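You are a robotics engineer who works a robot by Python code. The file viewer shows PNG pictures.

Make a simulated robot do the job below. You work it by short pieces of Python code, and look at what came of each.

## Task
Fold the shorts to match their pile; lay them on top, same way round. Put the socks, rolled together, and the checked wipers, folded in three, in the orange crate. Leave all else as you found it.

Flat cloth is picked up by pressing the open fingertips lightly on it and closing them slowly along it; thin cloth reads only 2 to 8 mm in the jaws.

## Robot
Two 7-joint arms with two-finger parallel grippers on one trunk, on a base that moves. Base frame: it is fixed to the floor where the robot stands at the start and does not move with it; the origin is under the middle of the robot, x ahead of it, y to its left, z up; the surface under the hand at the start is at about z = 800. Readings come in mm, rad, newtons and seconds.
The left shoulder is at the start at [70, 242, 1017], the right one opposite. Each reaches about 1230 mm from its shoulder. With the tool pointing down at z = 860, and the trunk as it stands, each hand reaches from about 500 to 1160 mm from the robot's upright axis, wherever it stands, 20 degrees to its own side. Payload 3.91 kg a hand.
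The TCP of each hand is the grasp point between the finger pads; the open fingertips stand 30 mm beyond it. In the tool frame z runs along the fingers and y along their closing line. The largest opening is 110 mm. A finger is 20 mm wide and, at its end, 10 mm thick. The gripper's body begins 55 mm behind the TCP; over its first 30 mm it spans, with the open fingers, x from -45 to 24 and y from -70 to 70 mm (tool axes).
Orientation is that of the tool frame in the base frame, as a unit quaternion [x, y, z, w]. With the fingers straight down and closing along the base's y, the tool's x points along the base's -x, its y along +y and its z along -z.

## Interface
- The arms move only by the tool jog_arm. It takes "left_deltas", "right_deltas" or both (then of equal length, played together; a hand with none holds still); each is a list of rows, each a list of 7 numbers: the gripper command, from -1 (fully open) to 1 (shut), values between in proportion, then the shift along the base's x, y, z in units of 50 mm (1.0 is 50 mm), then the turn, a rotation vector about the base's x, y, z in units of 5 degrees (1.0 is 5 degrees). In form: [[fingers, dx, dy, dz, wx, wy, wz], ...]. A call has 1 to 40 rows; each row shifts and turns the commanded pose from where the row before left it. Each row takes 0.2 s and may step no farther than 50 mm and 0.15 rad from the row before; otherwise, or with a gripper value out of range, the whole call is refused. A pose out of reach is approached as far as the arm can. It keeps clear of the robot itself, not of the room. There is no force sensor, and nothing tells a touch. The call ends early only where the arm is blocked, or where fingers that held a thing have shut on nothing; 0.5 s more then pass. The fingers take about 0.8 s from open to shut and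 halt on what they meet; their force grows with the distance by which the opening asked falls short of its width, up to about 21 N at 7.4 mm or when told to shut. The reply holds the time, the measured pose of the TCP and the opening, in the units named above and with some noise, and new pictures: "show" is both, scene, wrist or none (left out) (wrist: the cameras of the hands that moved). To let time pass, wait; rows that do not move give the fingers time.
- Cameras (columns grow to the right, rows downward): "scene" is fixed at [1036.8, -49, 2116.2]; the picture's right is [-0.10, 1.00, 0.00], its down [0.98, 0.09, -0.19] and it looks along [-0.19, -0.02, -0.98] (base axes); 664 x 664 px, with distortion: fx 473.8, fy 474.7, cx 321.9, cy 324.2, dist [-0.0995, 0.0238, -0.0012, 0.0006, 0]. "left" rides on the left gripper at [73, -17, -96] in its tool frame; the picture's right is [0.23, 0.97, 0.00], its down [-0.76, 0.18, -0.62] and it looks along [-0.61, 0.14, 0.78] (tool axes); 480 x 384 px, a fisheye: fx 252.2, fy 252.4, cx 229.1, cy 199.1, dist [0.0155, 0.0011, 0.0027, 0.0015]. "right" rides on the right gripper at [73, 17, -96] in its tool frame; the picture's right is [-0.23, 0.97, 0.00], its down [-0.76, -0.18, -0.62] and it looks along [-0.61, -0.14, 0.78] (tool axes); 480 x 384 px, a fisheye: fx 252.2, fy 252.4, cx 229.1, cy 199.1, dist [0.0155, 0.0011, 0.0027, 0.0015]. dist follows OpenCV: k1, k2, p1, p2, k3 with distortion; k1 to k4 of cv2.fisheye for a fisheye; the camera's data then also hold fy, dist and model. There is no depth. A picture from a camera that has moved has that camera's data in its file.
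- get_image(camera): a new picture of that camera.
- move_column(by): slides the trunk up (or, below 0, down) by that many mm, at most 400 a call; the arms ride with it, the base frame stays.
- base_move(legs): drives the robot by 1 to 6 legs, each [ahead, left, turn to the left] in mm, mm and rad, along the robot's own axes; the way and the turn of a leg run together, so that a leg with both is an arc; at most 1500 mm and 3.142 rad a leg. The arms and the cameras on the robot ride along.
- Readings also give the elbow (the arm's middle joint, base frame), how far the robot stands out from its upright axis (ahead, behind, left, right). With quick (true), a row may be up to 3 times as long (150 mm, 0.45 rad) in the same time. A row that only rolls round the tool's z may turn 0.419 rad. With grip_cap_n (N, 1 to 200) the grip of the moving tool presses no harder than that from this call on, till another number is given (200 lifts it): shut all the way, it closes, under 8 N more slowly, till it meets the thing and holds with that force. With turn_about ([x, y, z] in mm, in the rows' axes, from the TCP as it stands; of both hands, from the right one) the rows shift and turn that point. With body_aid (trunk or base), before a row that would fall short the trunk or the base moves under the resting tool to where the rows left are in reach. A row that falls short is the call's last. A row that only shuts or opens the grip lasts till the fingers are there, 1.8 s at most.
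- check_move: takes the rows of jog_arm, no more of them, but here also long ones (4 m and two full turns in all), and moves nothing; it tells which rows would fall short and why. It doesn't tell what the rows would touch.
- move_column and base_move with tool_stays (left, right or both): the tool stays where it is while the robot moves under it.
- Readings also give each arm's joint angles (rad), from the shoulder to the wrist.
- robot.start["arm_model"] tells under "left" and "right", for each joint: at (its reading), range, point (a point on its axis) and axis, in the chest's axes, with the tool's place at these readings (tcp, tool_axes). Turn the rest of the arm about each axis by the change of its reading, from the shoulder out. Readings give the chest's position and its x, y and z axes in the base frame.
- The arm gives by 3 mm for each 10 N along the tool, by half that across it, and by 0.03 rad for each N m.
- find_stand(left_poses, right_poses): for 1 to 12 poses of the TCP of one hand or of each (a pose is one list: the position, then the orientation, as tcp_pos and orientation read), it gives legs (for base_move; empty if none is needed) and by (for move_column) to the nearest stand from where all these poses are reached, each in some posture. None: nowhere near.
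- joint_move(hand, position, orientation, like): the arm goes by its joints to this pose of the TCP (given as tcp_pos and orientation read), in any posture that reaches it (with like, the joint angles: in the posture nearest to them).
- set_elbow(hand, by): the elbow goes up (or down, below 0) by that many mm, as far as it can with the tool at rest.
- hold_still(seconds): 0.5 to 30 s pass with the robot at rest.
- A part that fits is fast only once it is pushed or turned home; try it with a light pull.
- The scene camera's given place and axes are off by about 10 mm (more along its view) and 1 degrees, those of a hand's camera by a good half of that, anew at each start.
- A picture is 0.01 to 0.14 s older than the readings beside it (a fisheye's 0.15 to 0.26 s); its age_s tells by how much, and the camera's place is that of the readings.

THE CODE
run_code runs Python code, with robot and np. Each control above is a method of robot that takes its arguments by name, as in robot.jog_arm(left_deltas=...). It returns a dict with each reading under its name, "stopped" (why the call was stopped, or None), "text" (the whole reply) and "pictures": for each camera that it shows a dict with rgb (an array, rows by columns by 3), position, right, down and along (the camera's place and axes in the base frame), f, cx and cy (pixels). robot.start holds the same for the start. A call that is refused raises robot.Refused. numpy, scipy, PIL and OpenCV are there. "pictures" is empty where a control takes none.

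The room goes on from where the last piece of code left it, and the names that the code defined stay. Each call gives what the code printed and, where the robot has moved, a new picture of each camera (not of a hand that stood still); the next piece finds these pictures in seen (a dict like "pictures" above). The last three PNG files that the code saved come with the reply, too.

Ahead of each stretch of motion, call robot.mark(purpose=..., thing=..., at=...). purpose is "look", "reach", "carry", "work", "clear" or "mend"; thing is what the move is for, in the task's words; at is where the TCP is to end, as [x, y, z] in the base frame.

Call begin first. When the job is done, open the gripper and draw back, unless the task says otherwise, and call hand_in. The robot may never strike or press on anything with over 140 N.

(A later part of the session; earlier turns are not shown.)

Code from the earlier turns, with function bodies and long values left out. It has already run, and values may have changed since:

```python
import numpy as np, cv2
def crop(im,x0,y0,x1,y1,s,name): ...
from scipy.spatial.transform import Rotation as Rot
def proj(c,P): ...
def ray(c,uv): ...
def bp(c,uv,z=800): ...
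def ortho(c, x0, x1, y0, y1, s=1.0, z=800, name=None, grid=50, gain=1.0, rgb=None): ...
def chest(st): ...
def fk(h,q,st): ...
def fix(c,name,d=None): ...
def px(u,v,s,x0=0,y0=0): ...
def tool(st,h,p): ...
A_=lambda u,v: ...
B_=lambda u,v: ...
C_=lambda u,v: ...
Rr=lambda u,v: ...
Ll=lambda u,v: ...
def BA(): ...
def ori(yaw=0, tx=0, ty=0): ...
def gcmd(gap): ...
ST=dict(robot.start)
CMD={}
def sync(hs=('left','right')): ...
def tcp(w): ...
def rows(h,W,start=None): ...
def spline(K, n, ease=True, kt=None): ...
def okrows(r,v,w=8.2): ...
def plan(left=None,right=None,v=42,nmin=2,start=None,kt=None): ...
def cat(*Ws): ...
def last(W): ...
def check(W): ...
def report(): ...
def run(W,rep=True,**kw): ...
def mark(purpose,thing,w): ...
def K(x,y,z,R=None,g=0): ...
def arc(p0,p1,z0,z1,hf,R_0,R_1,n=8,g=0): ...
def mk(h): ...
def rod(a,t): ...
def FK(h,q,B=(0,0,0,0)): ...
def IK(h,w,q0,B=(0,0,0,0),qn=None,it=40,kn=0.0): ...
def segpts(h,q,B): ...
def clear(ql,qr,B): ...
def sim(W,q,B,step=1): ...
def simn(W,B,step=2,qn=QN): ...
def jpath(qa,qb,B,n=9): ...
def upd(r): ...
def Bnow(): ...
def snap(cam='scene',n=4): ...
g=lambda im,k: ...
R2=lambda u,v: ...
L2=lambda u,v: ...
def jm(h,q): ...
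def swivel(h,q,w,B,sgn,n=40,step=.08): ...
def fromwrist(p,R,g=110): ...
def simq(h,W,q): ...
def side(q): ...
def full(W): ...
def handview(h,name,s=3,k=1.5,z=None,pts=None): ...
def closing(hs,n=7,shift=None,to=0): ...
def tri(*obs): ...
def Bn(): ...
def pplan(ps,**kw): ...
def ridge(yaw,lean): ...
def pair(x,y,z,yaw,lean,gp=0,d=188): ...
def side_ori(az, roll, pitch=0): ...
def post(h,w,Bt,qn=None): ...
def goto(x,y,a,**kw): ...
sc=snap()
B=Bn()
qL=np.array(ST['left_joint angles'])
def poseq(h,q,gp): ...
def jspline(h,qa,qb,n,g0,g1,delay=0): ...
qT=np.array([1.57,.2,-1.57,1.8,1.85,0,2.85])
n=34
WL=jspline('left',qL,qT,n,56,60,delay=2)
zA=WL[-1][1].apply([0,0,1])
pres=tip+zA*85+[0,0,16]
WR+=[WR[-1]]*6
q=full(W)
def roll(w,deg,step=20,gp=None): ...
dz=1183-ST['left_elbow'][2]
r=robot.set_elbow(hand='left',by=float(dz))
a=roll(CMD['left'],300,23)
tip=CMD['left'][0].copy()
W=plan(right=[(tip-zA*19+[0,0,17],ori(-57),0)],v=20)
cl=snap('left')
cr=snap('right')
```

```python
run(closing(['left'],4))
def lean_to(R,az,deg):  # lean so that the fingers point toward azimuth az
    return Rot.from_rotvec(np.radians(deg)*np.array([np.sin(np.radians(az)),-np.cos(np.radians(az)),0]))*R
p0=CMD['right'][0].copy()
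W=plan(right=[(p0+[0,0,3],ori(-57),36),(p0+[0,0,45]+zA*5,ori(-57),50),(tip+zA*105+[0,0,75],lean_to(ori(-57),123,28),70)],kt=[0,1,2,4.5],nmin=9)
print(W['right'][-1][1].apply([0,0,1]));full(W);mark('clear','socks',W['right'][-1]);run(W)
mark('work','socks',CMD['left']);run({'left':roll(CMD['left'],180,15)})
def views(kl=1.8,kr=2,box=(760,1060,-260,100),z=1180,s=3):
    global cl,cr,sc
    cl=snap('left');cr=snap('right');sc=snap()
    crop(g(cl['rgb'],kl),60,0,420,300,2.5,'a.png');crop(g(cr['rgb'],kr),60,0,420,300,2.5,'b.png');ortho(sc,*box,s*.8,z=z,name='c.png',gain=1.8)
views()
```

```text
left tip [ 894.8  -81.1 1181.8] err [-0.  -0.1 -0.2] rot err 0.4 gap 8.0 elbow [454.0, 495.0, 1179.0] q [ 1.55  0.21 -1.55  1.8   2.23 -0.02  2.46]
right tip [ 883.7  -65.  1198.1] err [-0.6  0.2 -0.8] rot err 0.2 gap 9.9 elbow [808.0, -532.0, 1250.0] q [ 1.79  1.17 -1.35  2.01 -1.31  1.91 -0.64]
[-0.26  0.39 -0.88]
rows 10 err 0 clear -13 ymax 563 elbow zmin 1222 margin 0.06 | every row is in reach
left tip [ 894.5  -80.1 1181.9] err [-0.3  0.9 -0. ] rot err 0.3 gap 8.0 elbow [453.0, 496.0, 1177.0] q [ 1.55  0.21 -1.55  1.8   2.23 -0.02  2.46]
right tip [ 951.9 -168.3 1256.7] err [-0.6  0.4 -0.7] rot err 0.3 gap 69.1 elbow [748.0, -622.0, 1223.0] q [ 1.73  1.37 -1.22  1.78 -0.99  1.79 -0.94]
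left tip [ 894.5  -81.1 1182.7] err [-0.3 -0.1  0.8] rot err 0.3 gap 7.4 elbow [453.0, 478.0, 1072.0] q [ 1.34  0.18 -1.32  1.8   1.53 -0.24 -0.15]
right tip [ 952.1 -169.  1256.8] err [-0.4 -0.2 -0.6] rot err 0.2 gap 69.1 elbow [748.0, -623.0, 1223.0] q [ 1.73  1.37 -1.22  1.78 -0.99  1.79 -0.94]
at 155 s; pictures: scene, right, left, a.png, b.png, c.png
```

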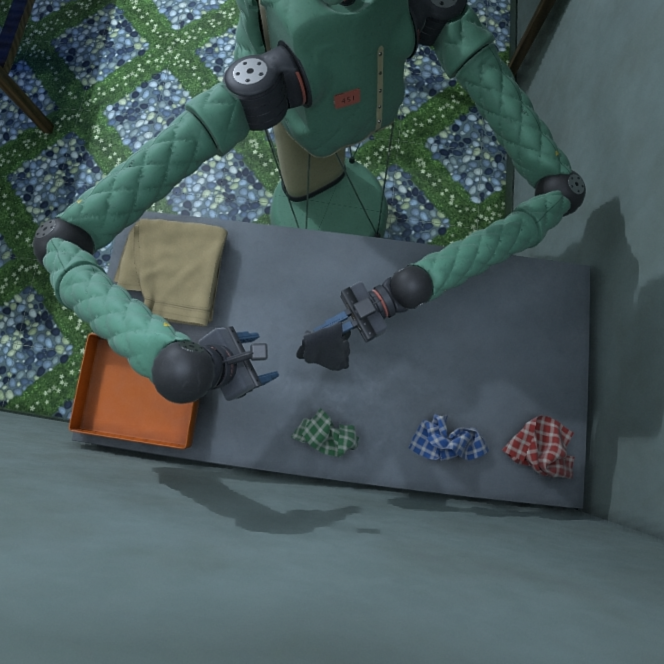

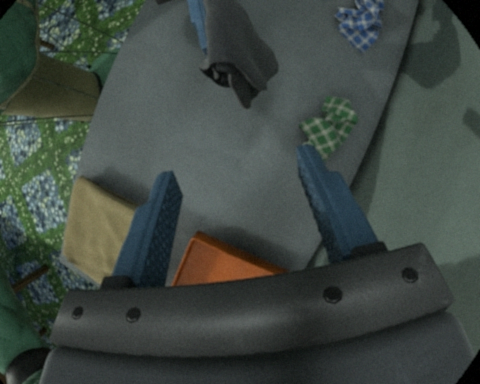

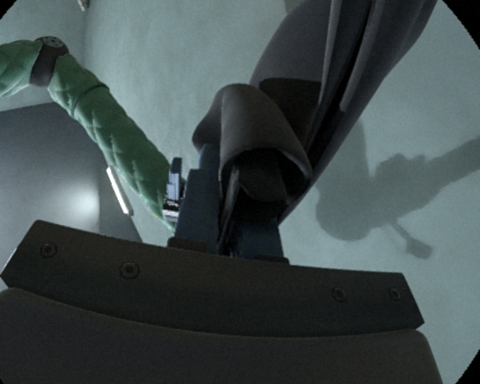

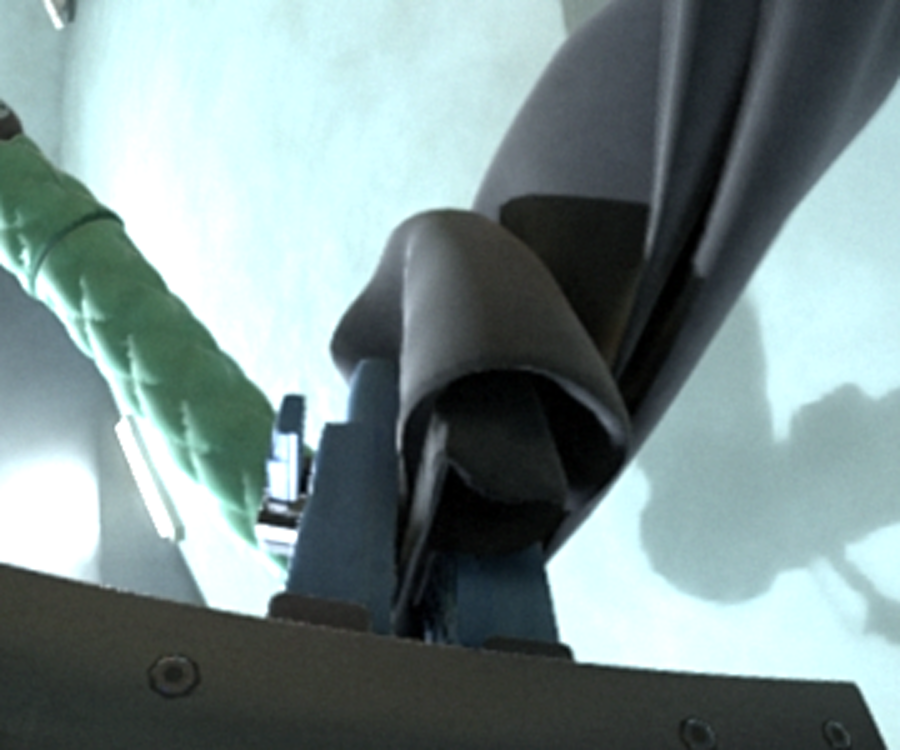

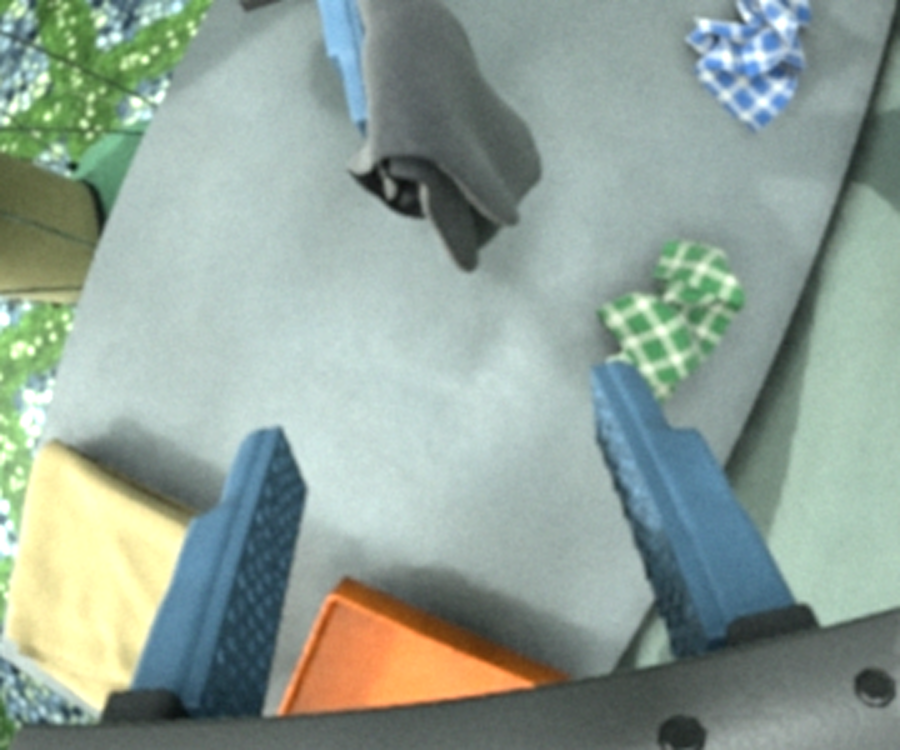

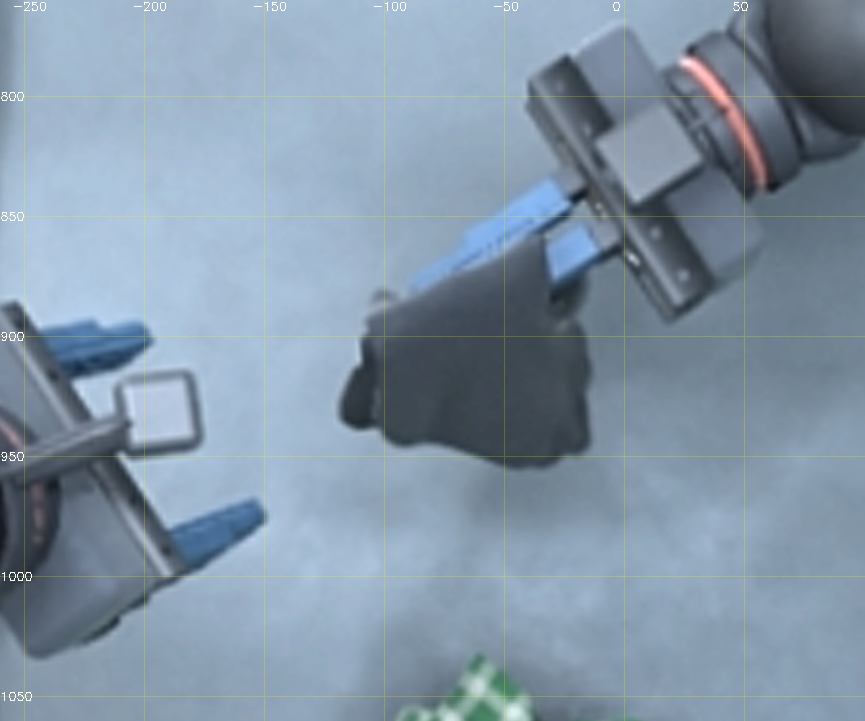

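```python
W={'left':roll(CMD['left'],160,15)};print(check(W));run(W);views()
```

```text
every row is in reach
left tip [ 894.5  -80.3 1182.1] err [-0.2  0.7  0.1] rot err 0.2 gap 7.4 elbow [452.0, 479.0, 1073.0] q [ 1.34  0.18 -1.32  1.8   1.52 -0.24 -2.92]
right tip [ 952.  -169.  1256.7] err [-0.5 -0.2 -0.7] rot err 0.2 gap 69.1 elbow [748.0, -623.0, 1223.0] q [ 1.73  1.37 -1.22  1.78 -0.99  1.79 -0.94]
at 159 s; pictures: scene, left, a.png, b.png, c.png
```

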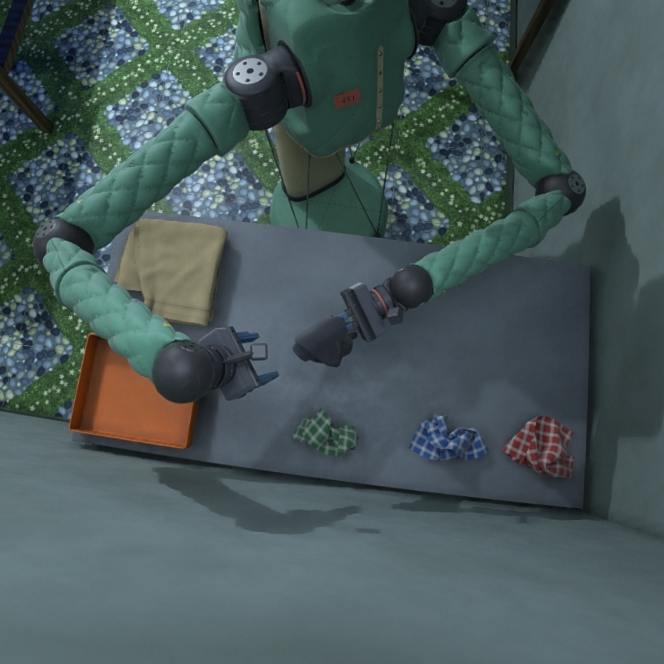

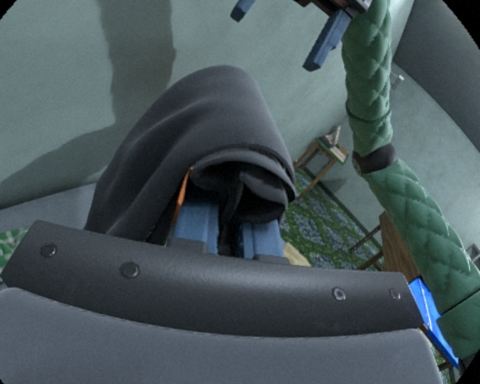

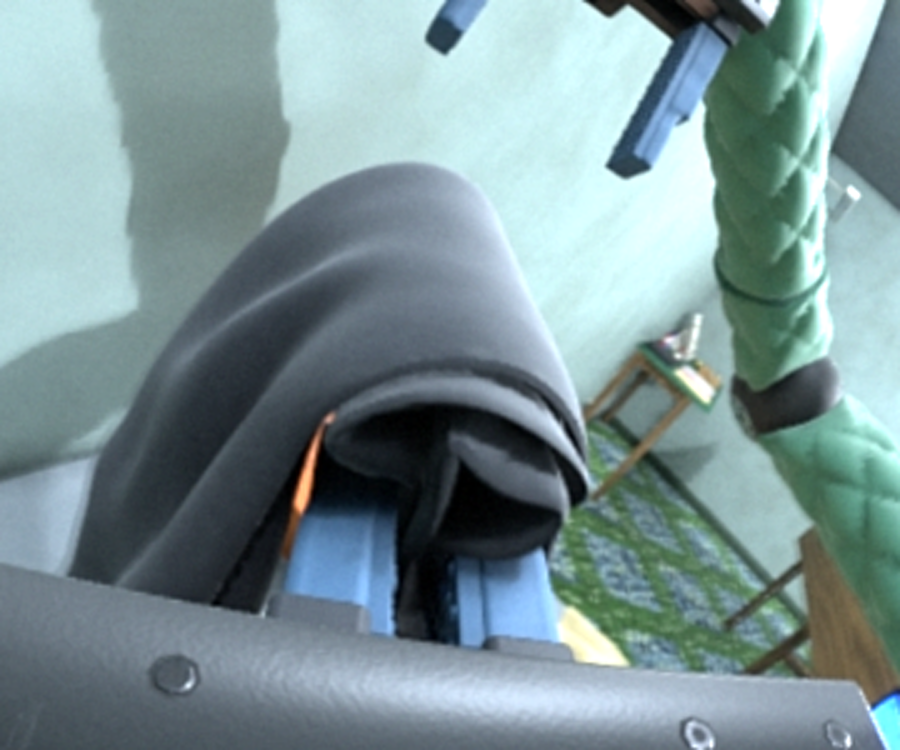

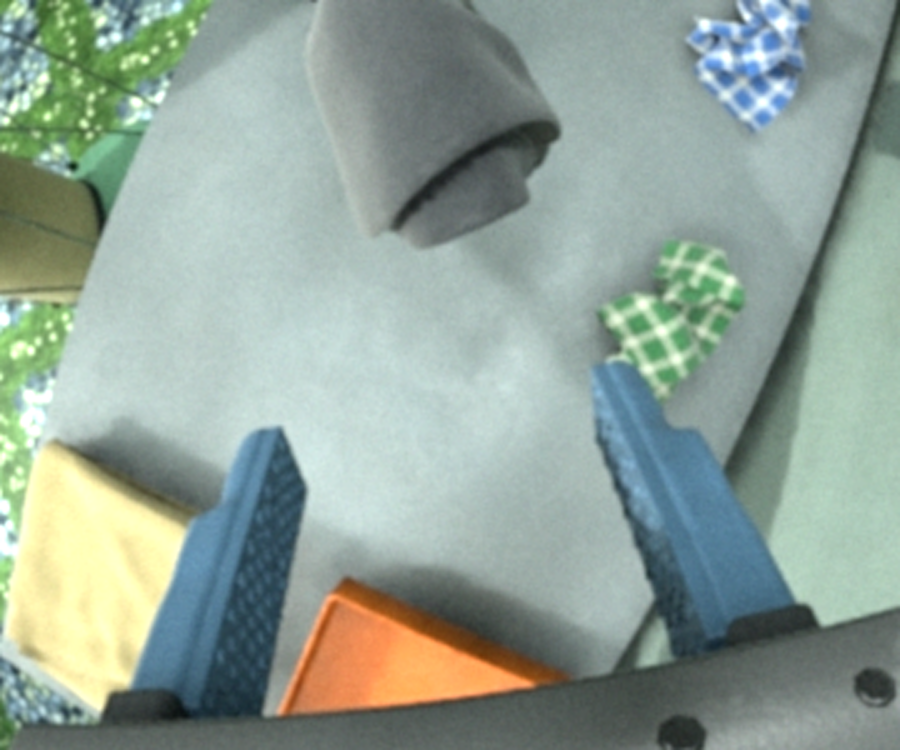

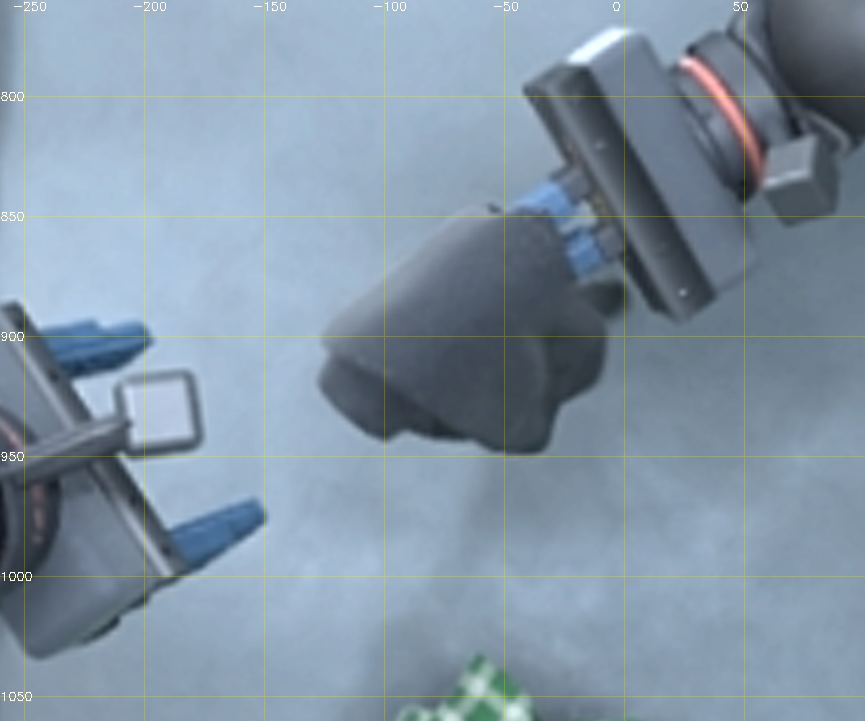

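```python
for stp in(7,10,14): print(stp,check({'left':roll(CMD['left'],240,stp)}))
W={'left':roll(CMD['left'],120,9)}
if check(W).startswith('every'):
    run(W);views()
```

```text
7 left hand would fall short: row 1, 2, 3, 4, 5, 6, 7, 33, 34, 35 (row 1: joint 7 at its end (1 is at the shoulder); short by 0.0 mm and 0.105 rad; another posture of the arm reaches the last pose; with body_aid the robot looks for a place from which the rows are in reach)
10 left hand would fall short: row 1, 2, 3, 4, 19, 20, 21 (row 1: joint 7 at its end (1 is at the shoulder); short by 0.0 mm and 0.14 rad; another posture of the arm reaches the last pose; with body_aid the robot looks for a place from which the rows are in reach)
14 left hand would fall short: row 1, 2 (row 1: joint 7 at its end (1 is at the shoulder); short by 0.0 mm and 0.209 rad; another posture of the arm reaches the last pose; with body_aid the robot looks for a place from which the rows are in reach)
at 162 s; pictures: scene
```

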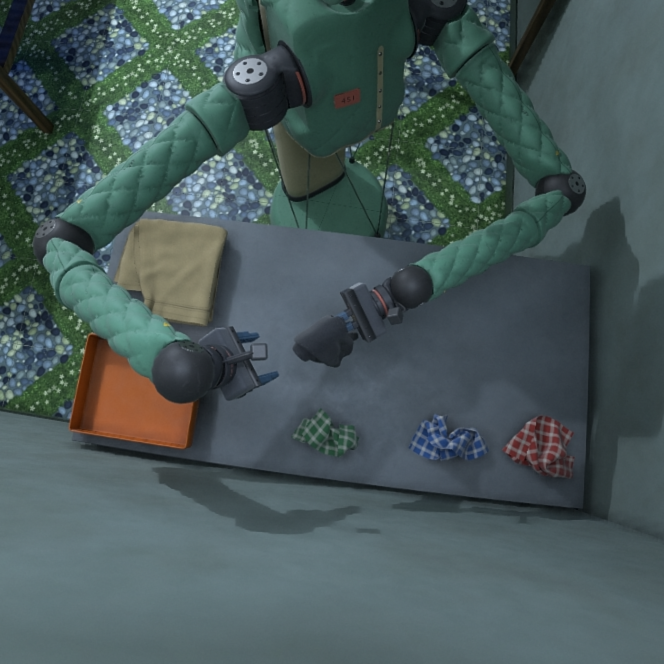

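```python
r=robot.set_elbow(hand='left',by=float(1183-ST['left_elbow'][2]));ST.update({a:b for a,b in r.items() if a!='pictures'});report()
for stp in(7,10,14,20): print(stp,check({'left':roll(CMD['left'],240,stp)}))
```

```text
left tip [ 895.2  -80.2 1182.2] err [0.4 0.8 0.2] rot err 0.4 gap 7.4 elbow [453.0, 487.0, 1108.0] q [ 1.41  0.2  -1.4   1.8   1.57 -0.16 -2.92]
right tip [ 952.  -168.9 1256.9] err [-0.5 -0.1 -0.5] rot err 0.2 gap 69.1 elbow [748.0, -623.0, 1224.0] q [ 1.73  1.37 -1.22  1.78 -0.99  1.79 -0.94]
7 left hand would fall short: row 1, 2, 3, 4, 5, 31, 32, 33, 34, 35 (row 1: joint 7 at its end (1 is at the shoulder); short by 0.0 mm and 0.105 rad; another posture of the arm reaches the last pose; with body_aid the robot looks for a place from which the rows are in reach)
10 left hand would fall short: row 1, 19, 20 (row 1: joint 7 at its end (1 is at the shoulder); short by 0.0 mm and 0.14 rad; another posture of the arm reaches the last pose; with body_aid the robot looks for a place from which the rows are in reach)
14 left hand would fall short: row 1, 2, 14, 15 (row 1: joint 7 at its end (1 is at the shoulder); short by 0.0 mm and 0.209 rad; another posture of the arm reaches the last pose; with body_aid the robot looks for a place from which the rows are in reach)
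20 left hand would fall short: row 1, 10, 11, 12 (row 1: joint 7 at its end (1 is at the shoulder); short by 0.0 mm and 0.314 rad; another posture of the arm reaches the last pose; with body_aid the robot looks for a place from which the rows are in reach)
at 163 s; pictures: scene
```

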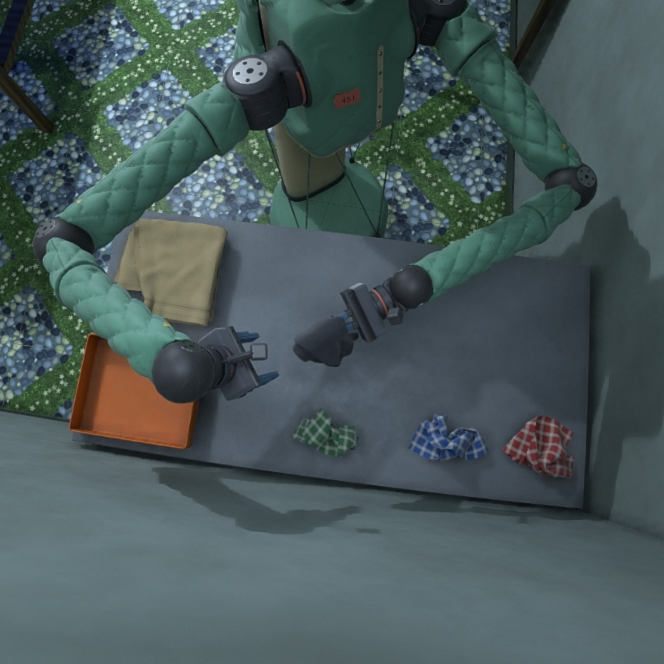

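```python
B=Bn();qL=np.array(ST['left_joint angles']);cands={}
for j6,j1,j3,j7 in((-.16,1.45,-1.65,-2.8),(-.25,1.45,-1.75,-2.75),(-.35,1.45,-1.8,-2.7),(-.25,1.41,-1.4,-2.75)):
    qT=qL.copy();qT[[0,2,4,5,6]]=[j1,j3,-2.6,j6,j7]
    WL=jspline('left',qL,qT,36,0,0);print(j6,j1,j3,okrows(rows('left',WL),48,8.5),check({'left':WL}))
    o=simq('left',WL,qL);print(o[5::6]);print([(w[0].round(),round(float(np.degrees(np.arcsin(w[1].apply([0,0,1])[2]))))) for w in WL[5::6]]);cands[(j6,j3)]=WL
```

```text
-0.16 1.45 -1.65 True every row is in reach
[[   1.39    0.18   -1.41    1.79    1.12   -0.19   -2.99    0.19  463.57  485.3  1092.53]
 [   1.41    0.18   -1.47    1.79    0.37   -0.17   -3.      0.24  463.93  486.66 1099.31]
 [   1.41    0.18   -1.51    1.79   -0.4    -0.15   -3.      0.26  463.9   486.79 1099.66]
 [   1.38    0.18   -1.51    1.79   -1.19   -0.1    -3.      0.27  461.56  484.62 1082.25]
 [   0.91    0.06   -1.06    1.79   -1.57    0.49   -3.    197.69  422.92  378.43  865.31]
 [   0.85    0.04   -1.02    1.79   -1.57    0.63   -3.    348.09  413.38  361.59  843.15]]
[(array([ 908.,  -75., 1165.]), -1), (array([ 920.,  -67., 1153.]), 1), (array([ 918.,  -70., 1149.]), 6), (array([ 899.,  -84., 1138.]), 8), (array([ 873., -102., 1108.]), 6), (array([ 859., -110., 1079.]), 1)]
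-0.25 1.45 -1.75 True every row is in reach
[[   1.39    0.18   -1.42    1.79    1.12   -0.2    -2.98    0.21  463.45  485.17 1091.55]
 [   1.4     0.18   -1.49    1.79    0.38   -0.2    -3.      0.21  463.44  486.08 1094.89]
 [   1.4     0.18   -1.55    1.79   -0.38   -0.19   -3.      0.21  462.68  486.24 1092.32]
 [   1.34    0.19   -1.54    1.79   -1.19   -0.12   -3.      0.25  456.66  483.45 1062.1 ]
 [   0.76    0.02   -0.98    1.79   -1.57    0.62   -3.    218.28  390.68  334.51  805.94]
 [   0.69    0.     -0.94    1.79   -1.57    0.81   -3.    374.42  374.93  313.54  782.93]]
[(array([ 908.,  -76., 1153.]), -2), (array([ 923.,  -67., 1127.]), -1), (array([ 921.,  -68., 1116.]), 4), (array([ 897.,  -84., 1100.]), 8), (array([ 858., -107., 1060.]), 5), (array([ 832., -116., 1019.]), -1)]
-0.35 1.45 -1.8 True every row is in reach
[[   1.39    0.18   -1.42    1.79    1.11   -0.21   -2.97    0.25  463.39  485.14 1091.22]
 [   1.39    0.18   -1.5     1.79    0.39   -0.23   -3.      0.18  462.89  485.49 1090.41]
 [   1.39    0.19   -1.56    1.79   -0.37   -0.23   -3.      0.19  461.23  485.63 1084.42]
 [   1.29    0.19   -1.53    1.79   -1.19   -0.14   -3.      0.21  450.45  480.66 1037.6 ]
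 [   0.62   -0.05   -0.87    1.79   -1.57    0.75   -3.    234.89  365.8   276.64  761.62]
 [   0.56   -0.06   -0.84    1.79   -1.57    1.     -3.    392.62  347.24  253.44  742.08]]
[(array([ 908.,  -76., 1147.]), -3), (array([ 926.,  -64., 1113.]), -3), (array([ 926.,  -62., 1101.]), 4), (array([ 897.,  -80., 1088.]), 9), (array([ 845., -108., 1047.]), 8), (array([ 808., -120.,  999.]), 1)]
-0.25 1.41 -1.4 True every row is in reach
[[   1.39    0.18   -1.38    1.79    1.11   -0.19   -2.97    0.01  463.47  485.6  1093.24]
 [   1.39    0.18   -1.38    1.79    0.38   -0.2    -3.      0.2   463.33  485.61 1092.67]
 [   1.38    0.18   -1.37    1.79   -0.38   -0.19   -3.      0.2   463.12  484.53 1087.91]
 [   1.31    0.16   -1.3     1.79   -1.2    -0.11   -3.      0.21  462.4   473.78 1053.59]
 [   0.79   -0.17   -0.73    1.79   -1.57    0.63   -3.    202.2   452.64  261.77  832.62]
 [   0.74   -0.23   -0.68    1.79   -1.57    0.83   -3.    353.48  451.35  226.11  820.04]]
[(array([ 910.,  -70., 1182.]), 0), (array([ 927.,  -53., 1200.]), 5), (array([ 927.,  -46., 1233.]), 14), (array([ 905.,  -54., 1261.]), 21), (array([ 873.,  -75., 1264.]), 22), (array([ 855.,  -90., 1250.]), 18)]
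at 163 s; pictures: scene
```

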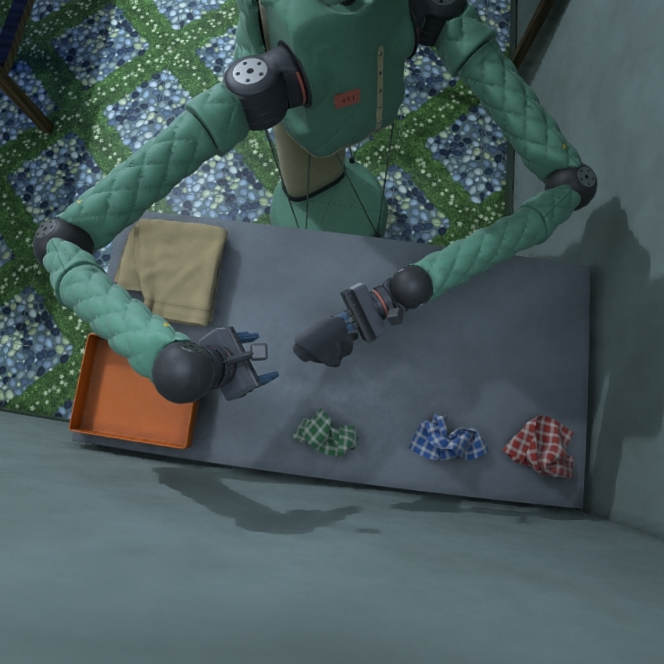

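```python
WL=cands[(-.25,-1.75)];mark('work','socks',WL[20]);run({'left':WL[:21]});views(z=1110)
```

```text
left tip [ 911.   -73.8 1110. ] err [-0.5  0.7  0.2] rot err 0.1 gap 7.4 elbow [457.0, 488.0, 1139.0] q [ 1.48  0.2  -1.66  1.8  -1.   -0.26 -2.69]
right tip [ 952.1 -169.1 1256.7] err [-0.4 -0.3 -0.7] rot err 0.2 gap 69.1 elbow [748.0, -623.0, 1223.0] q [ 1.73  1.37 -1.22  1.78 -0.99  1.79 -0.94]
at 169 s; pictures: scene, left, a.png, b.png, c.png
```

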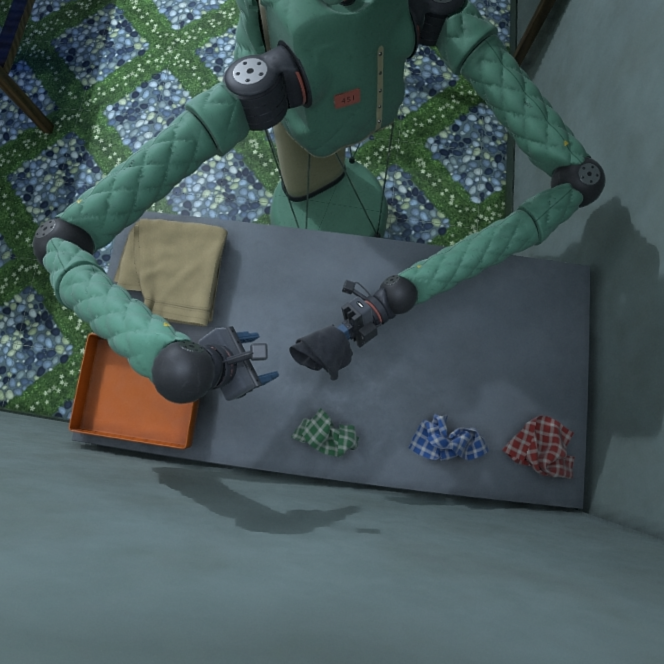

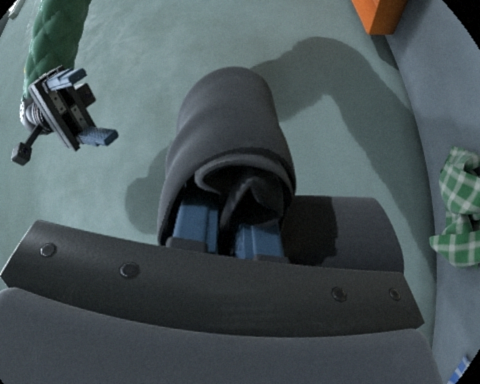

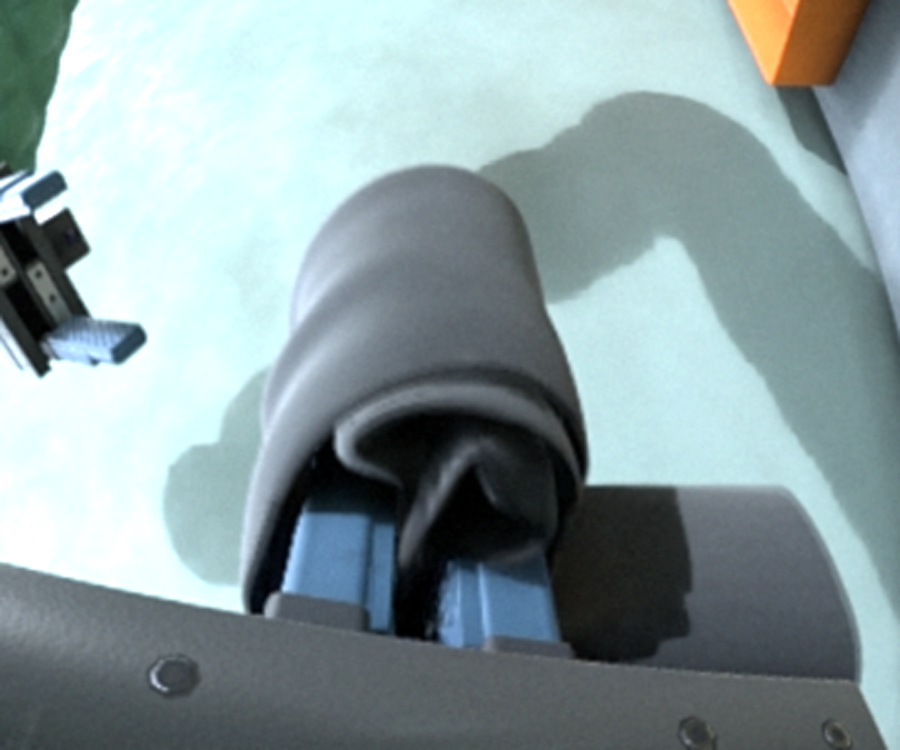

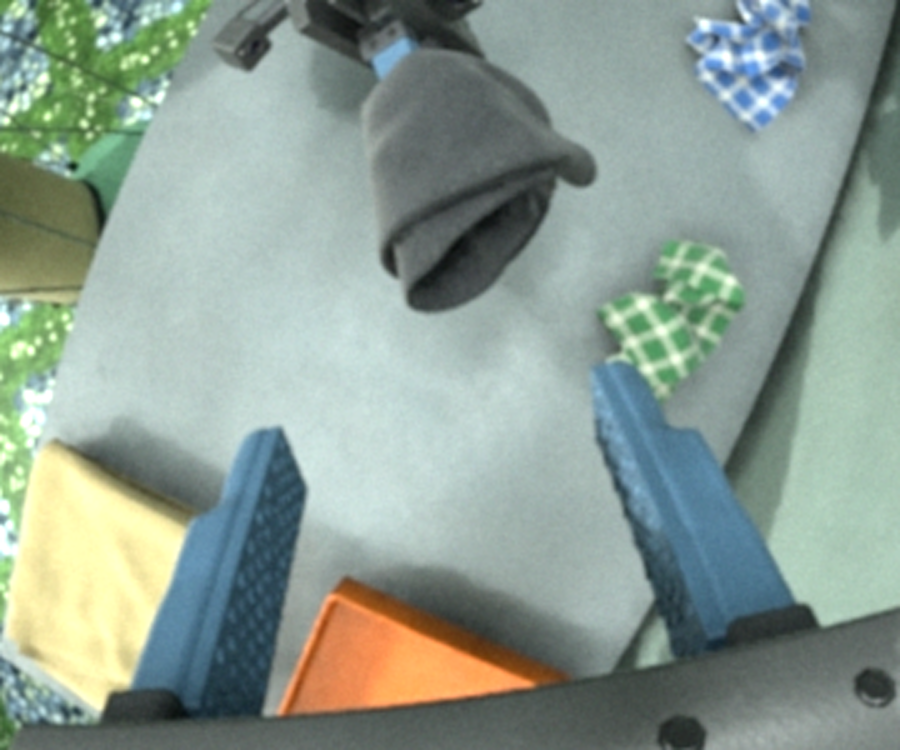

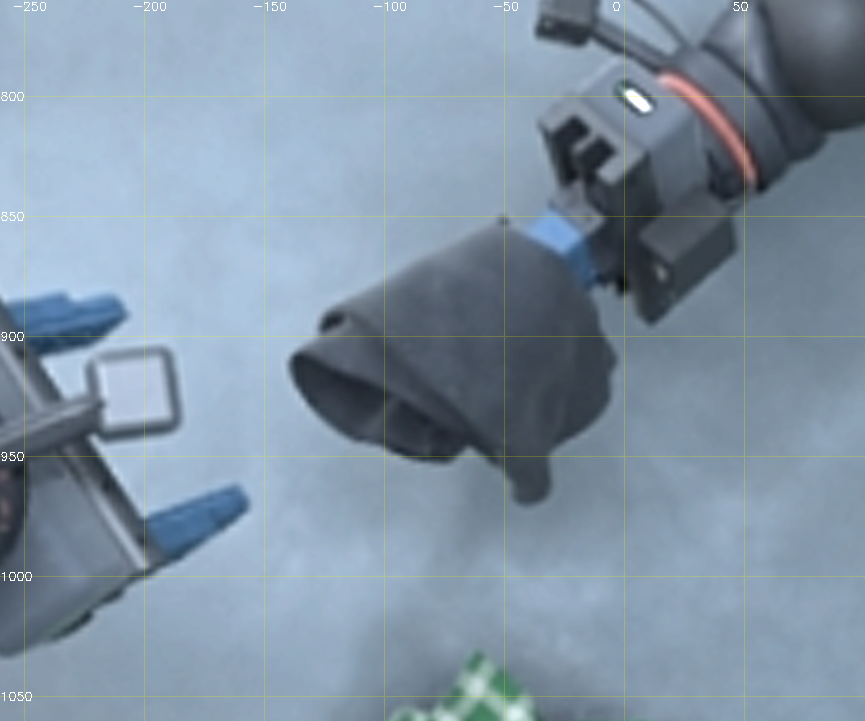

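```python
sync(['left']);qL=np.array(ST['left_joint angles']);qT=qL.copy();qT[[2,4,5,6]]=[-1.72,-2.72,-.3,-2.88]
WL=jspline('left',qL,qT,17,0,0);print(okrows(rows('left',WL),48,8.5),check({'left':WL}),WL[-1][0],WL[-1][1].apply([0,0,1]))
mark('work','socks',WL[-1]);run({'left':WL});views(z=CMD['left'][0][2],box=(720,1020,-280,80))
```

```text
True every row is in reach [ 826.15 -119.94 1059.14] [ 0.3  -0.95  0.01]
left tip [ 825.8 -119.7 1059.4] err [-0.4  0.2  0.2] rot err 0.5 gap 7.4 elbow [461.0, 486.0, 1166.0] q [ 1.54  0.19 -1.78  1.81 -2.52 -0.32 -3.04]
right tip [ 952.  -169.  1256.8] err [-0.5 -0.2 -0.6] rot err 0.2 gap 69.1 elbow [748.0, -622.0, 1223.0] q [ 1.73  1.37 -1.22  1.78 -0.99  1.79 -0.94]
at 174 s; pictures: scene, left, a.png, b.png, c.png
```

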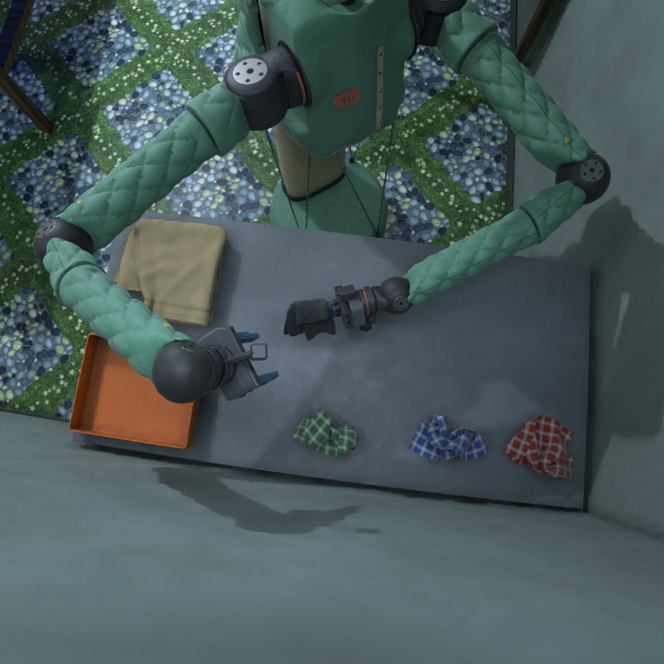

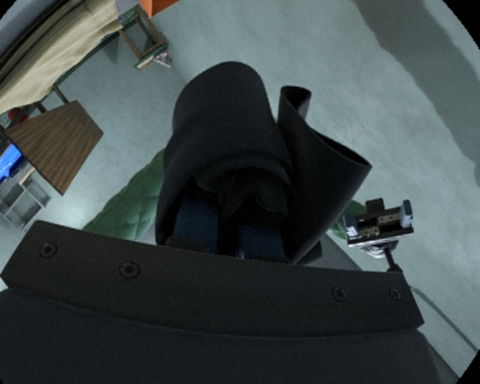

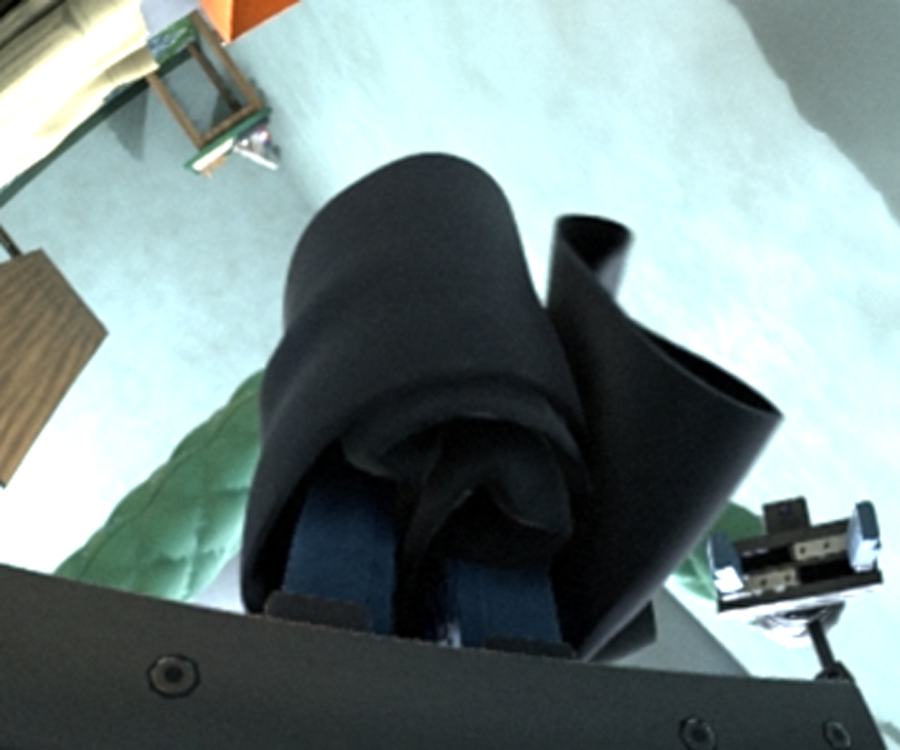

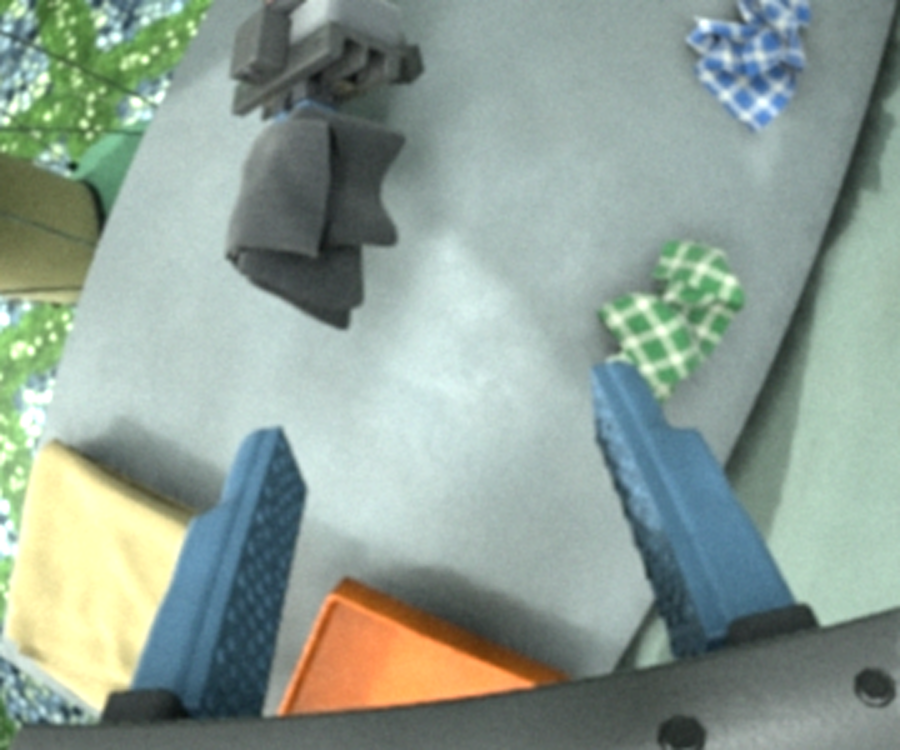

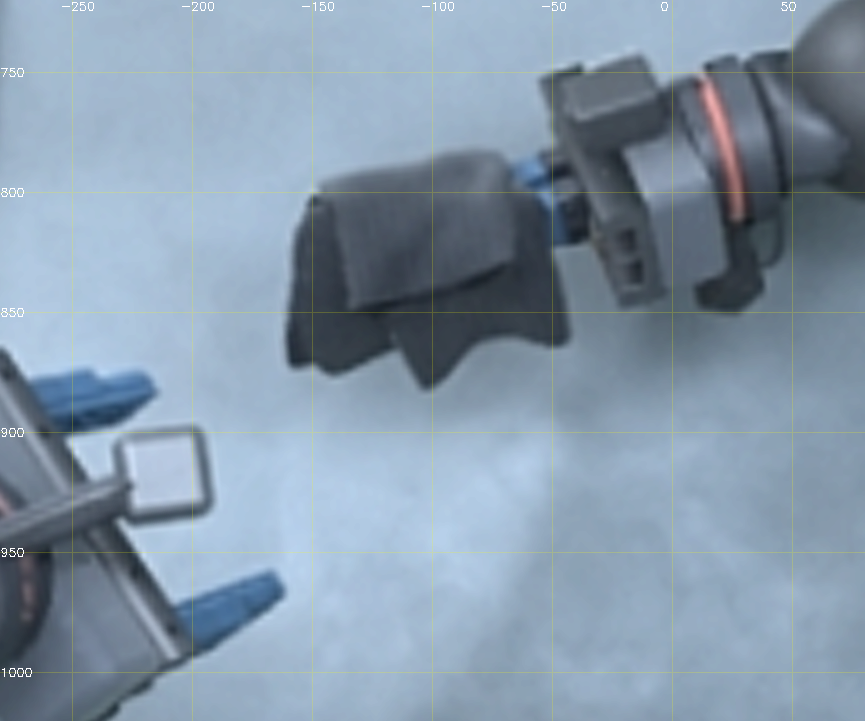

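```python
sync();tip=CMD['left'][0].copy();zA=CMD['left'][1].apply([0,0,1]);az=np.degrees(np.arctan2(zA[1],zA[0]));nA=np.array([-zA[1],zA[0],0]);print(az,nA)
gp_=tip+zA*13+nA*3;gp_[2]=tip[2]-27
W=plan(right=[(gp_+zA*25+[0,0,105],ori(az),100),(gp_+[0,0,60],ori(az),100),(gp_,ori(az),100)],v=30)
full(W);mark('reach','socks',W['right'][-1]);run(W);views(z=1059,box=(720,1020,-280,80),kl=2.5)
```

```text
-72.40571193534447 [0.95 0.3  0.  ]
rows 13 err 0 clear -10 ymax 554 elbow zmin 1192 margin 0.17 | every row is in reach
left tip [ 826.3 -119.8 1059.5] err [ 0.6 -0.1  0.1] rot err 0.2 gap 7.4 elbow [462.0, 485.0, 1165.0] q [ 1.54  0.18 -1.78  1.8  -2.53 -0.32 -3.04]
right tip [ 832.3 -130.1 1032.5] err [-0.3  1.1  0.1] rot err 0.2 gap 100.8 elbow [750.0, -623.0, 1193.0] q [ 1.54  1.38 -1.38  2.27 -1.48  1.7  -0.38]
at 177 s; pictures: scene, right, a.png, b.png, c.png
```

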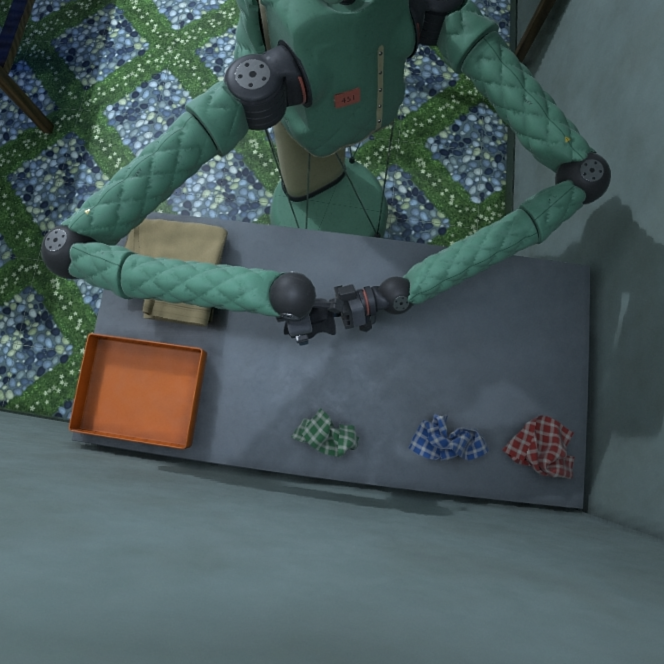

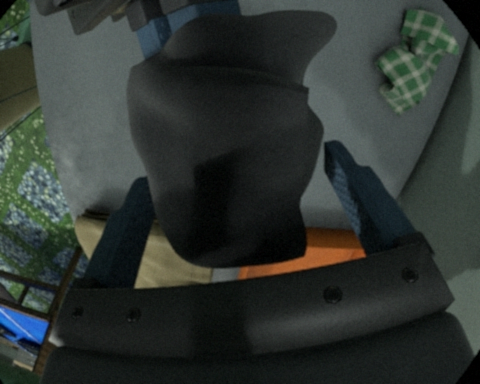

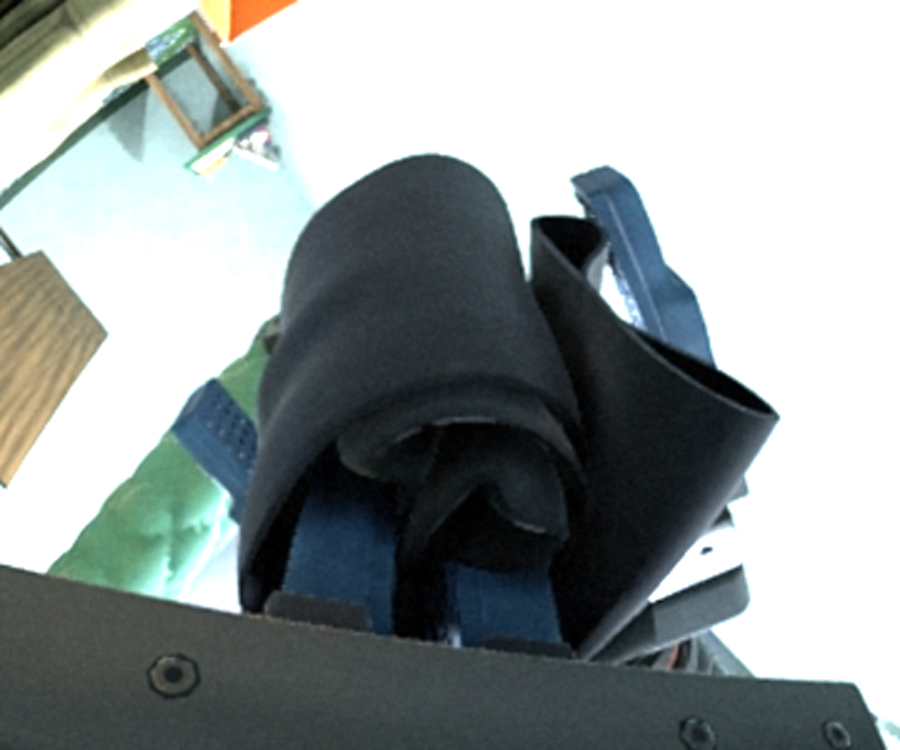

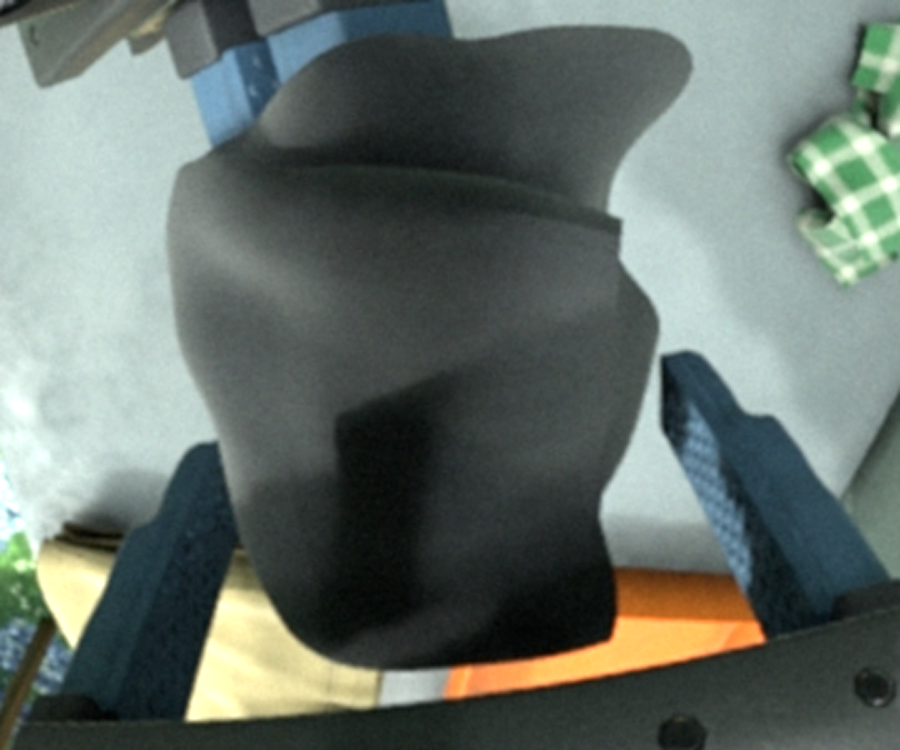

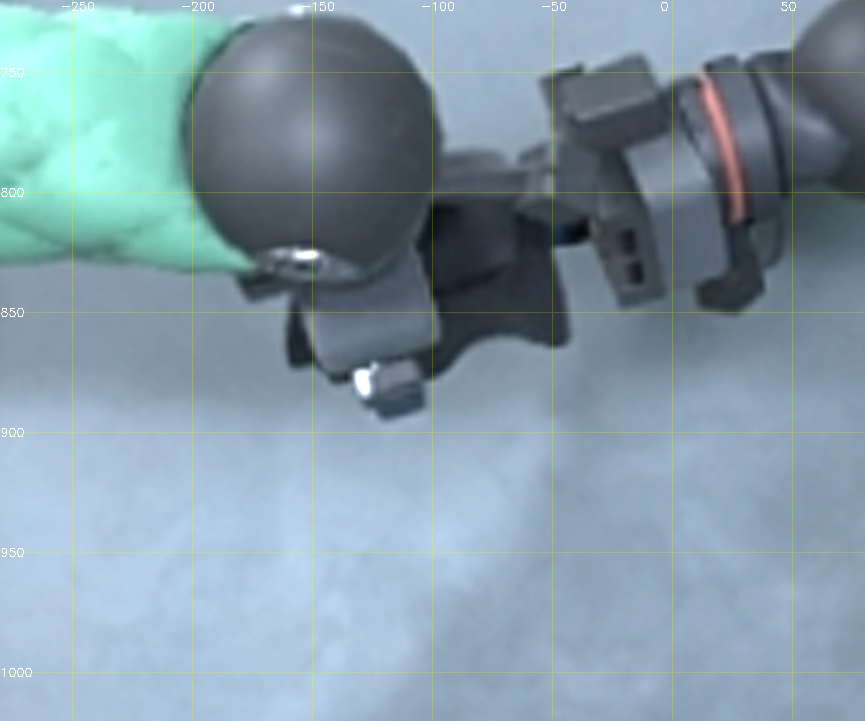

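```python
mark('work','socks',CMD['right']);run(closing(['right'],8),grip_cap_n=8)
views(z=1059,box=(720,1020,-280,80),kl=2.5)
```

```text
left tip [ 826.9 -119.3 1059.6] err [1.2 0.4 0.2] rot err 0.3 gap 7.4 elbow [462.0, 486.0, 1164.0] q [ 1.54  0.18 -1.78  1.8  -2.52 -0.32 -3.04]
right tip [ 831.9 -130.3 1032.3] err [-0.7  0.9 -0.1] rot err 0.4 gap 41.0 elbow [749.0, -624.0, 1193.0] q [ 1.54  1.38 -1.38  2.27 -1.48  1.69 -0.38]
at 187 s; pictures: scene, right, a.png, b.png, c.png
```

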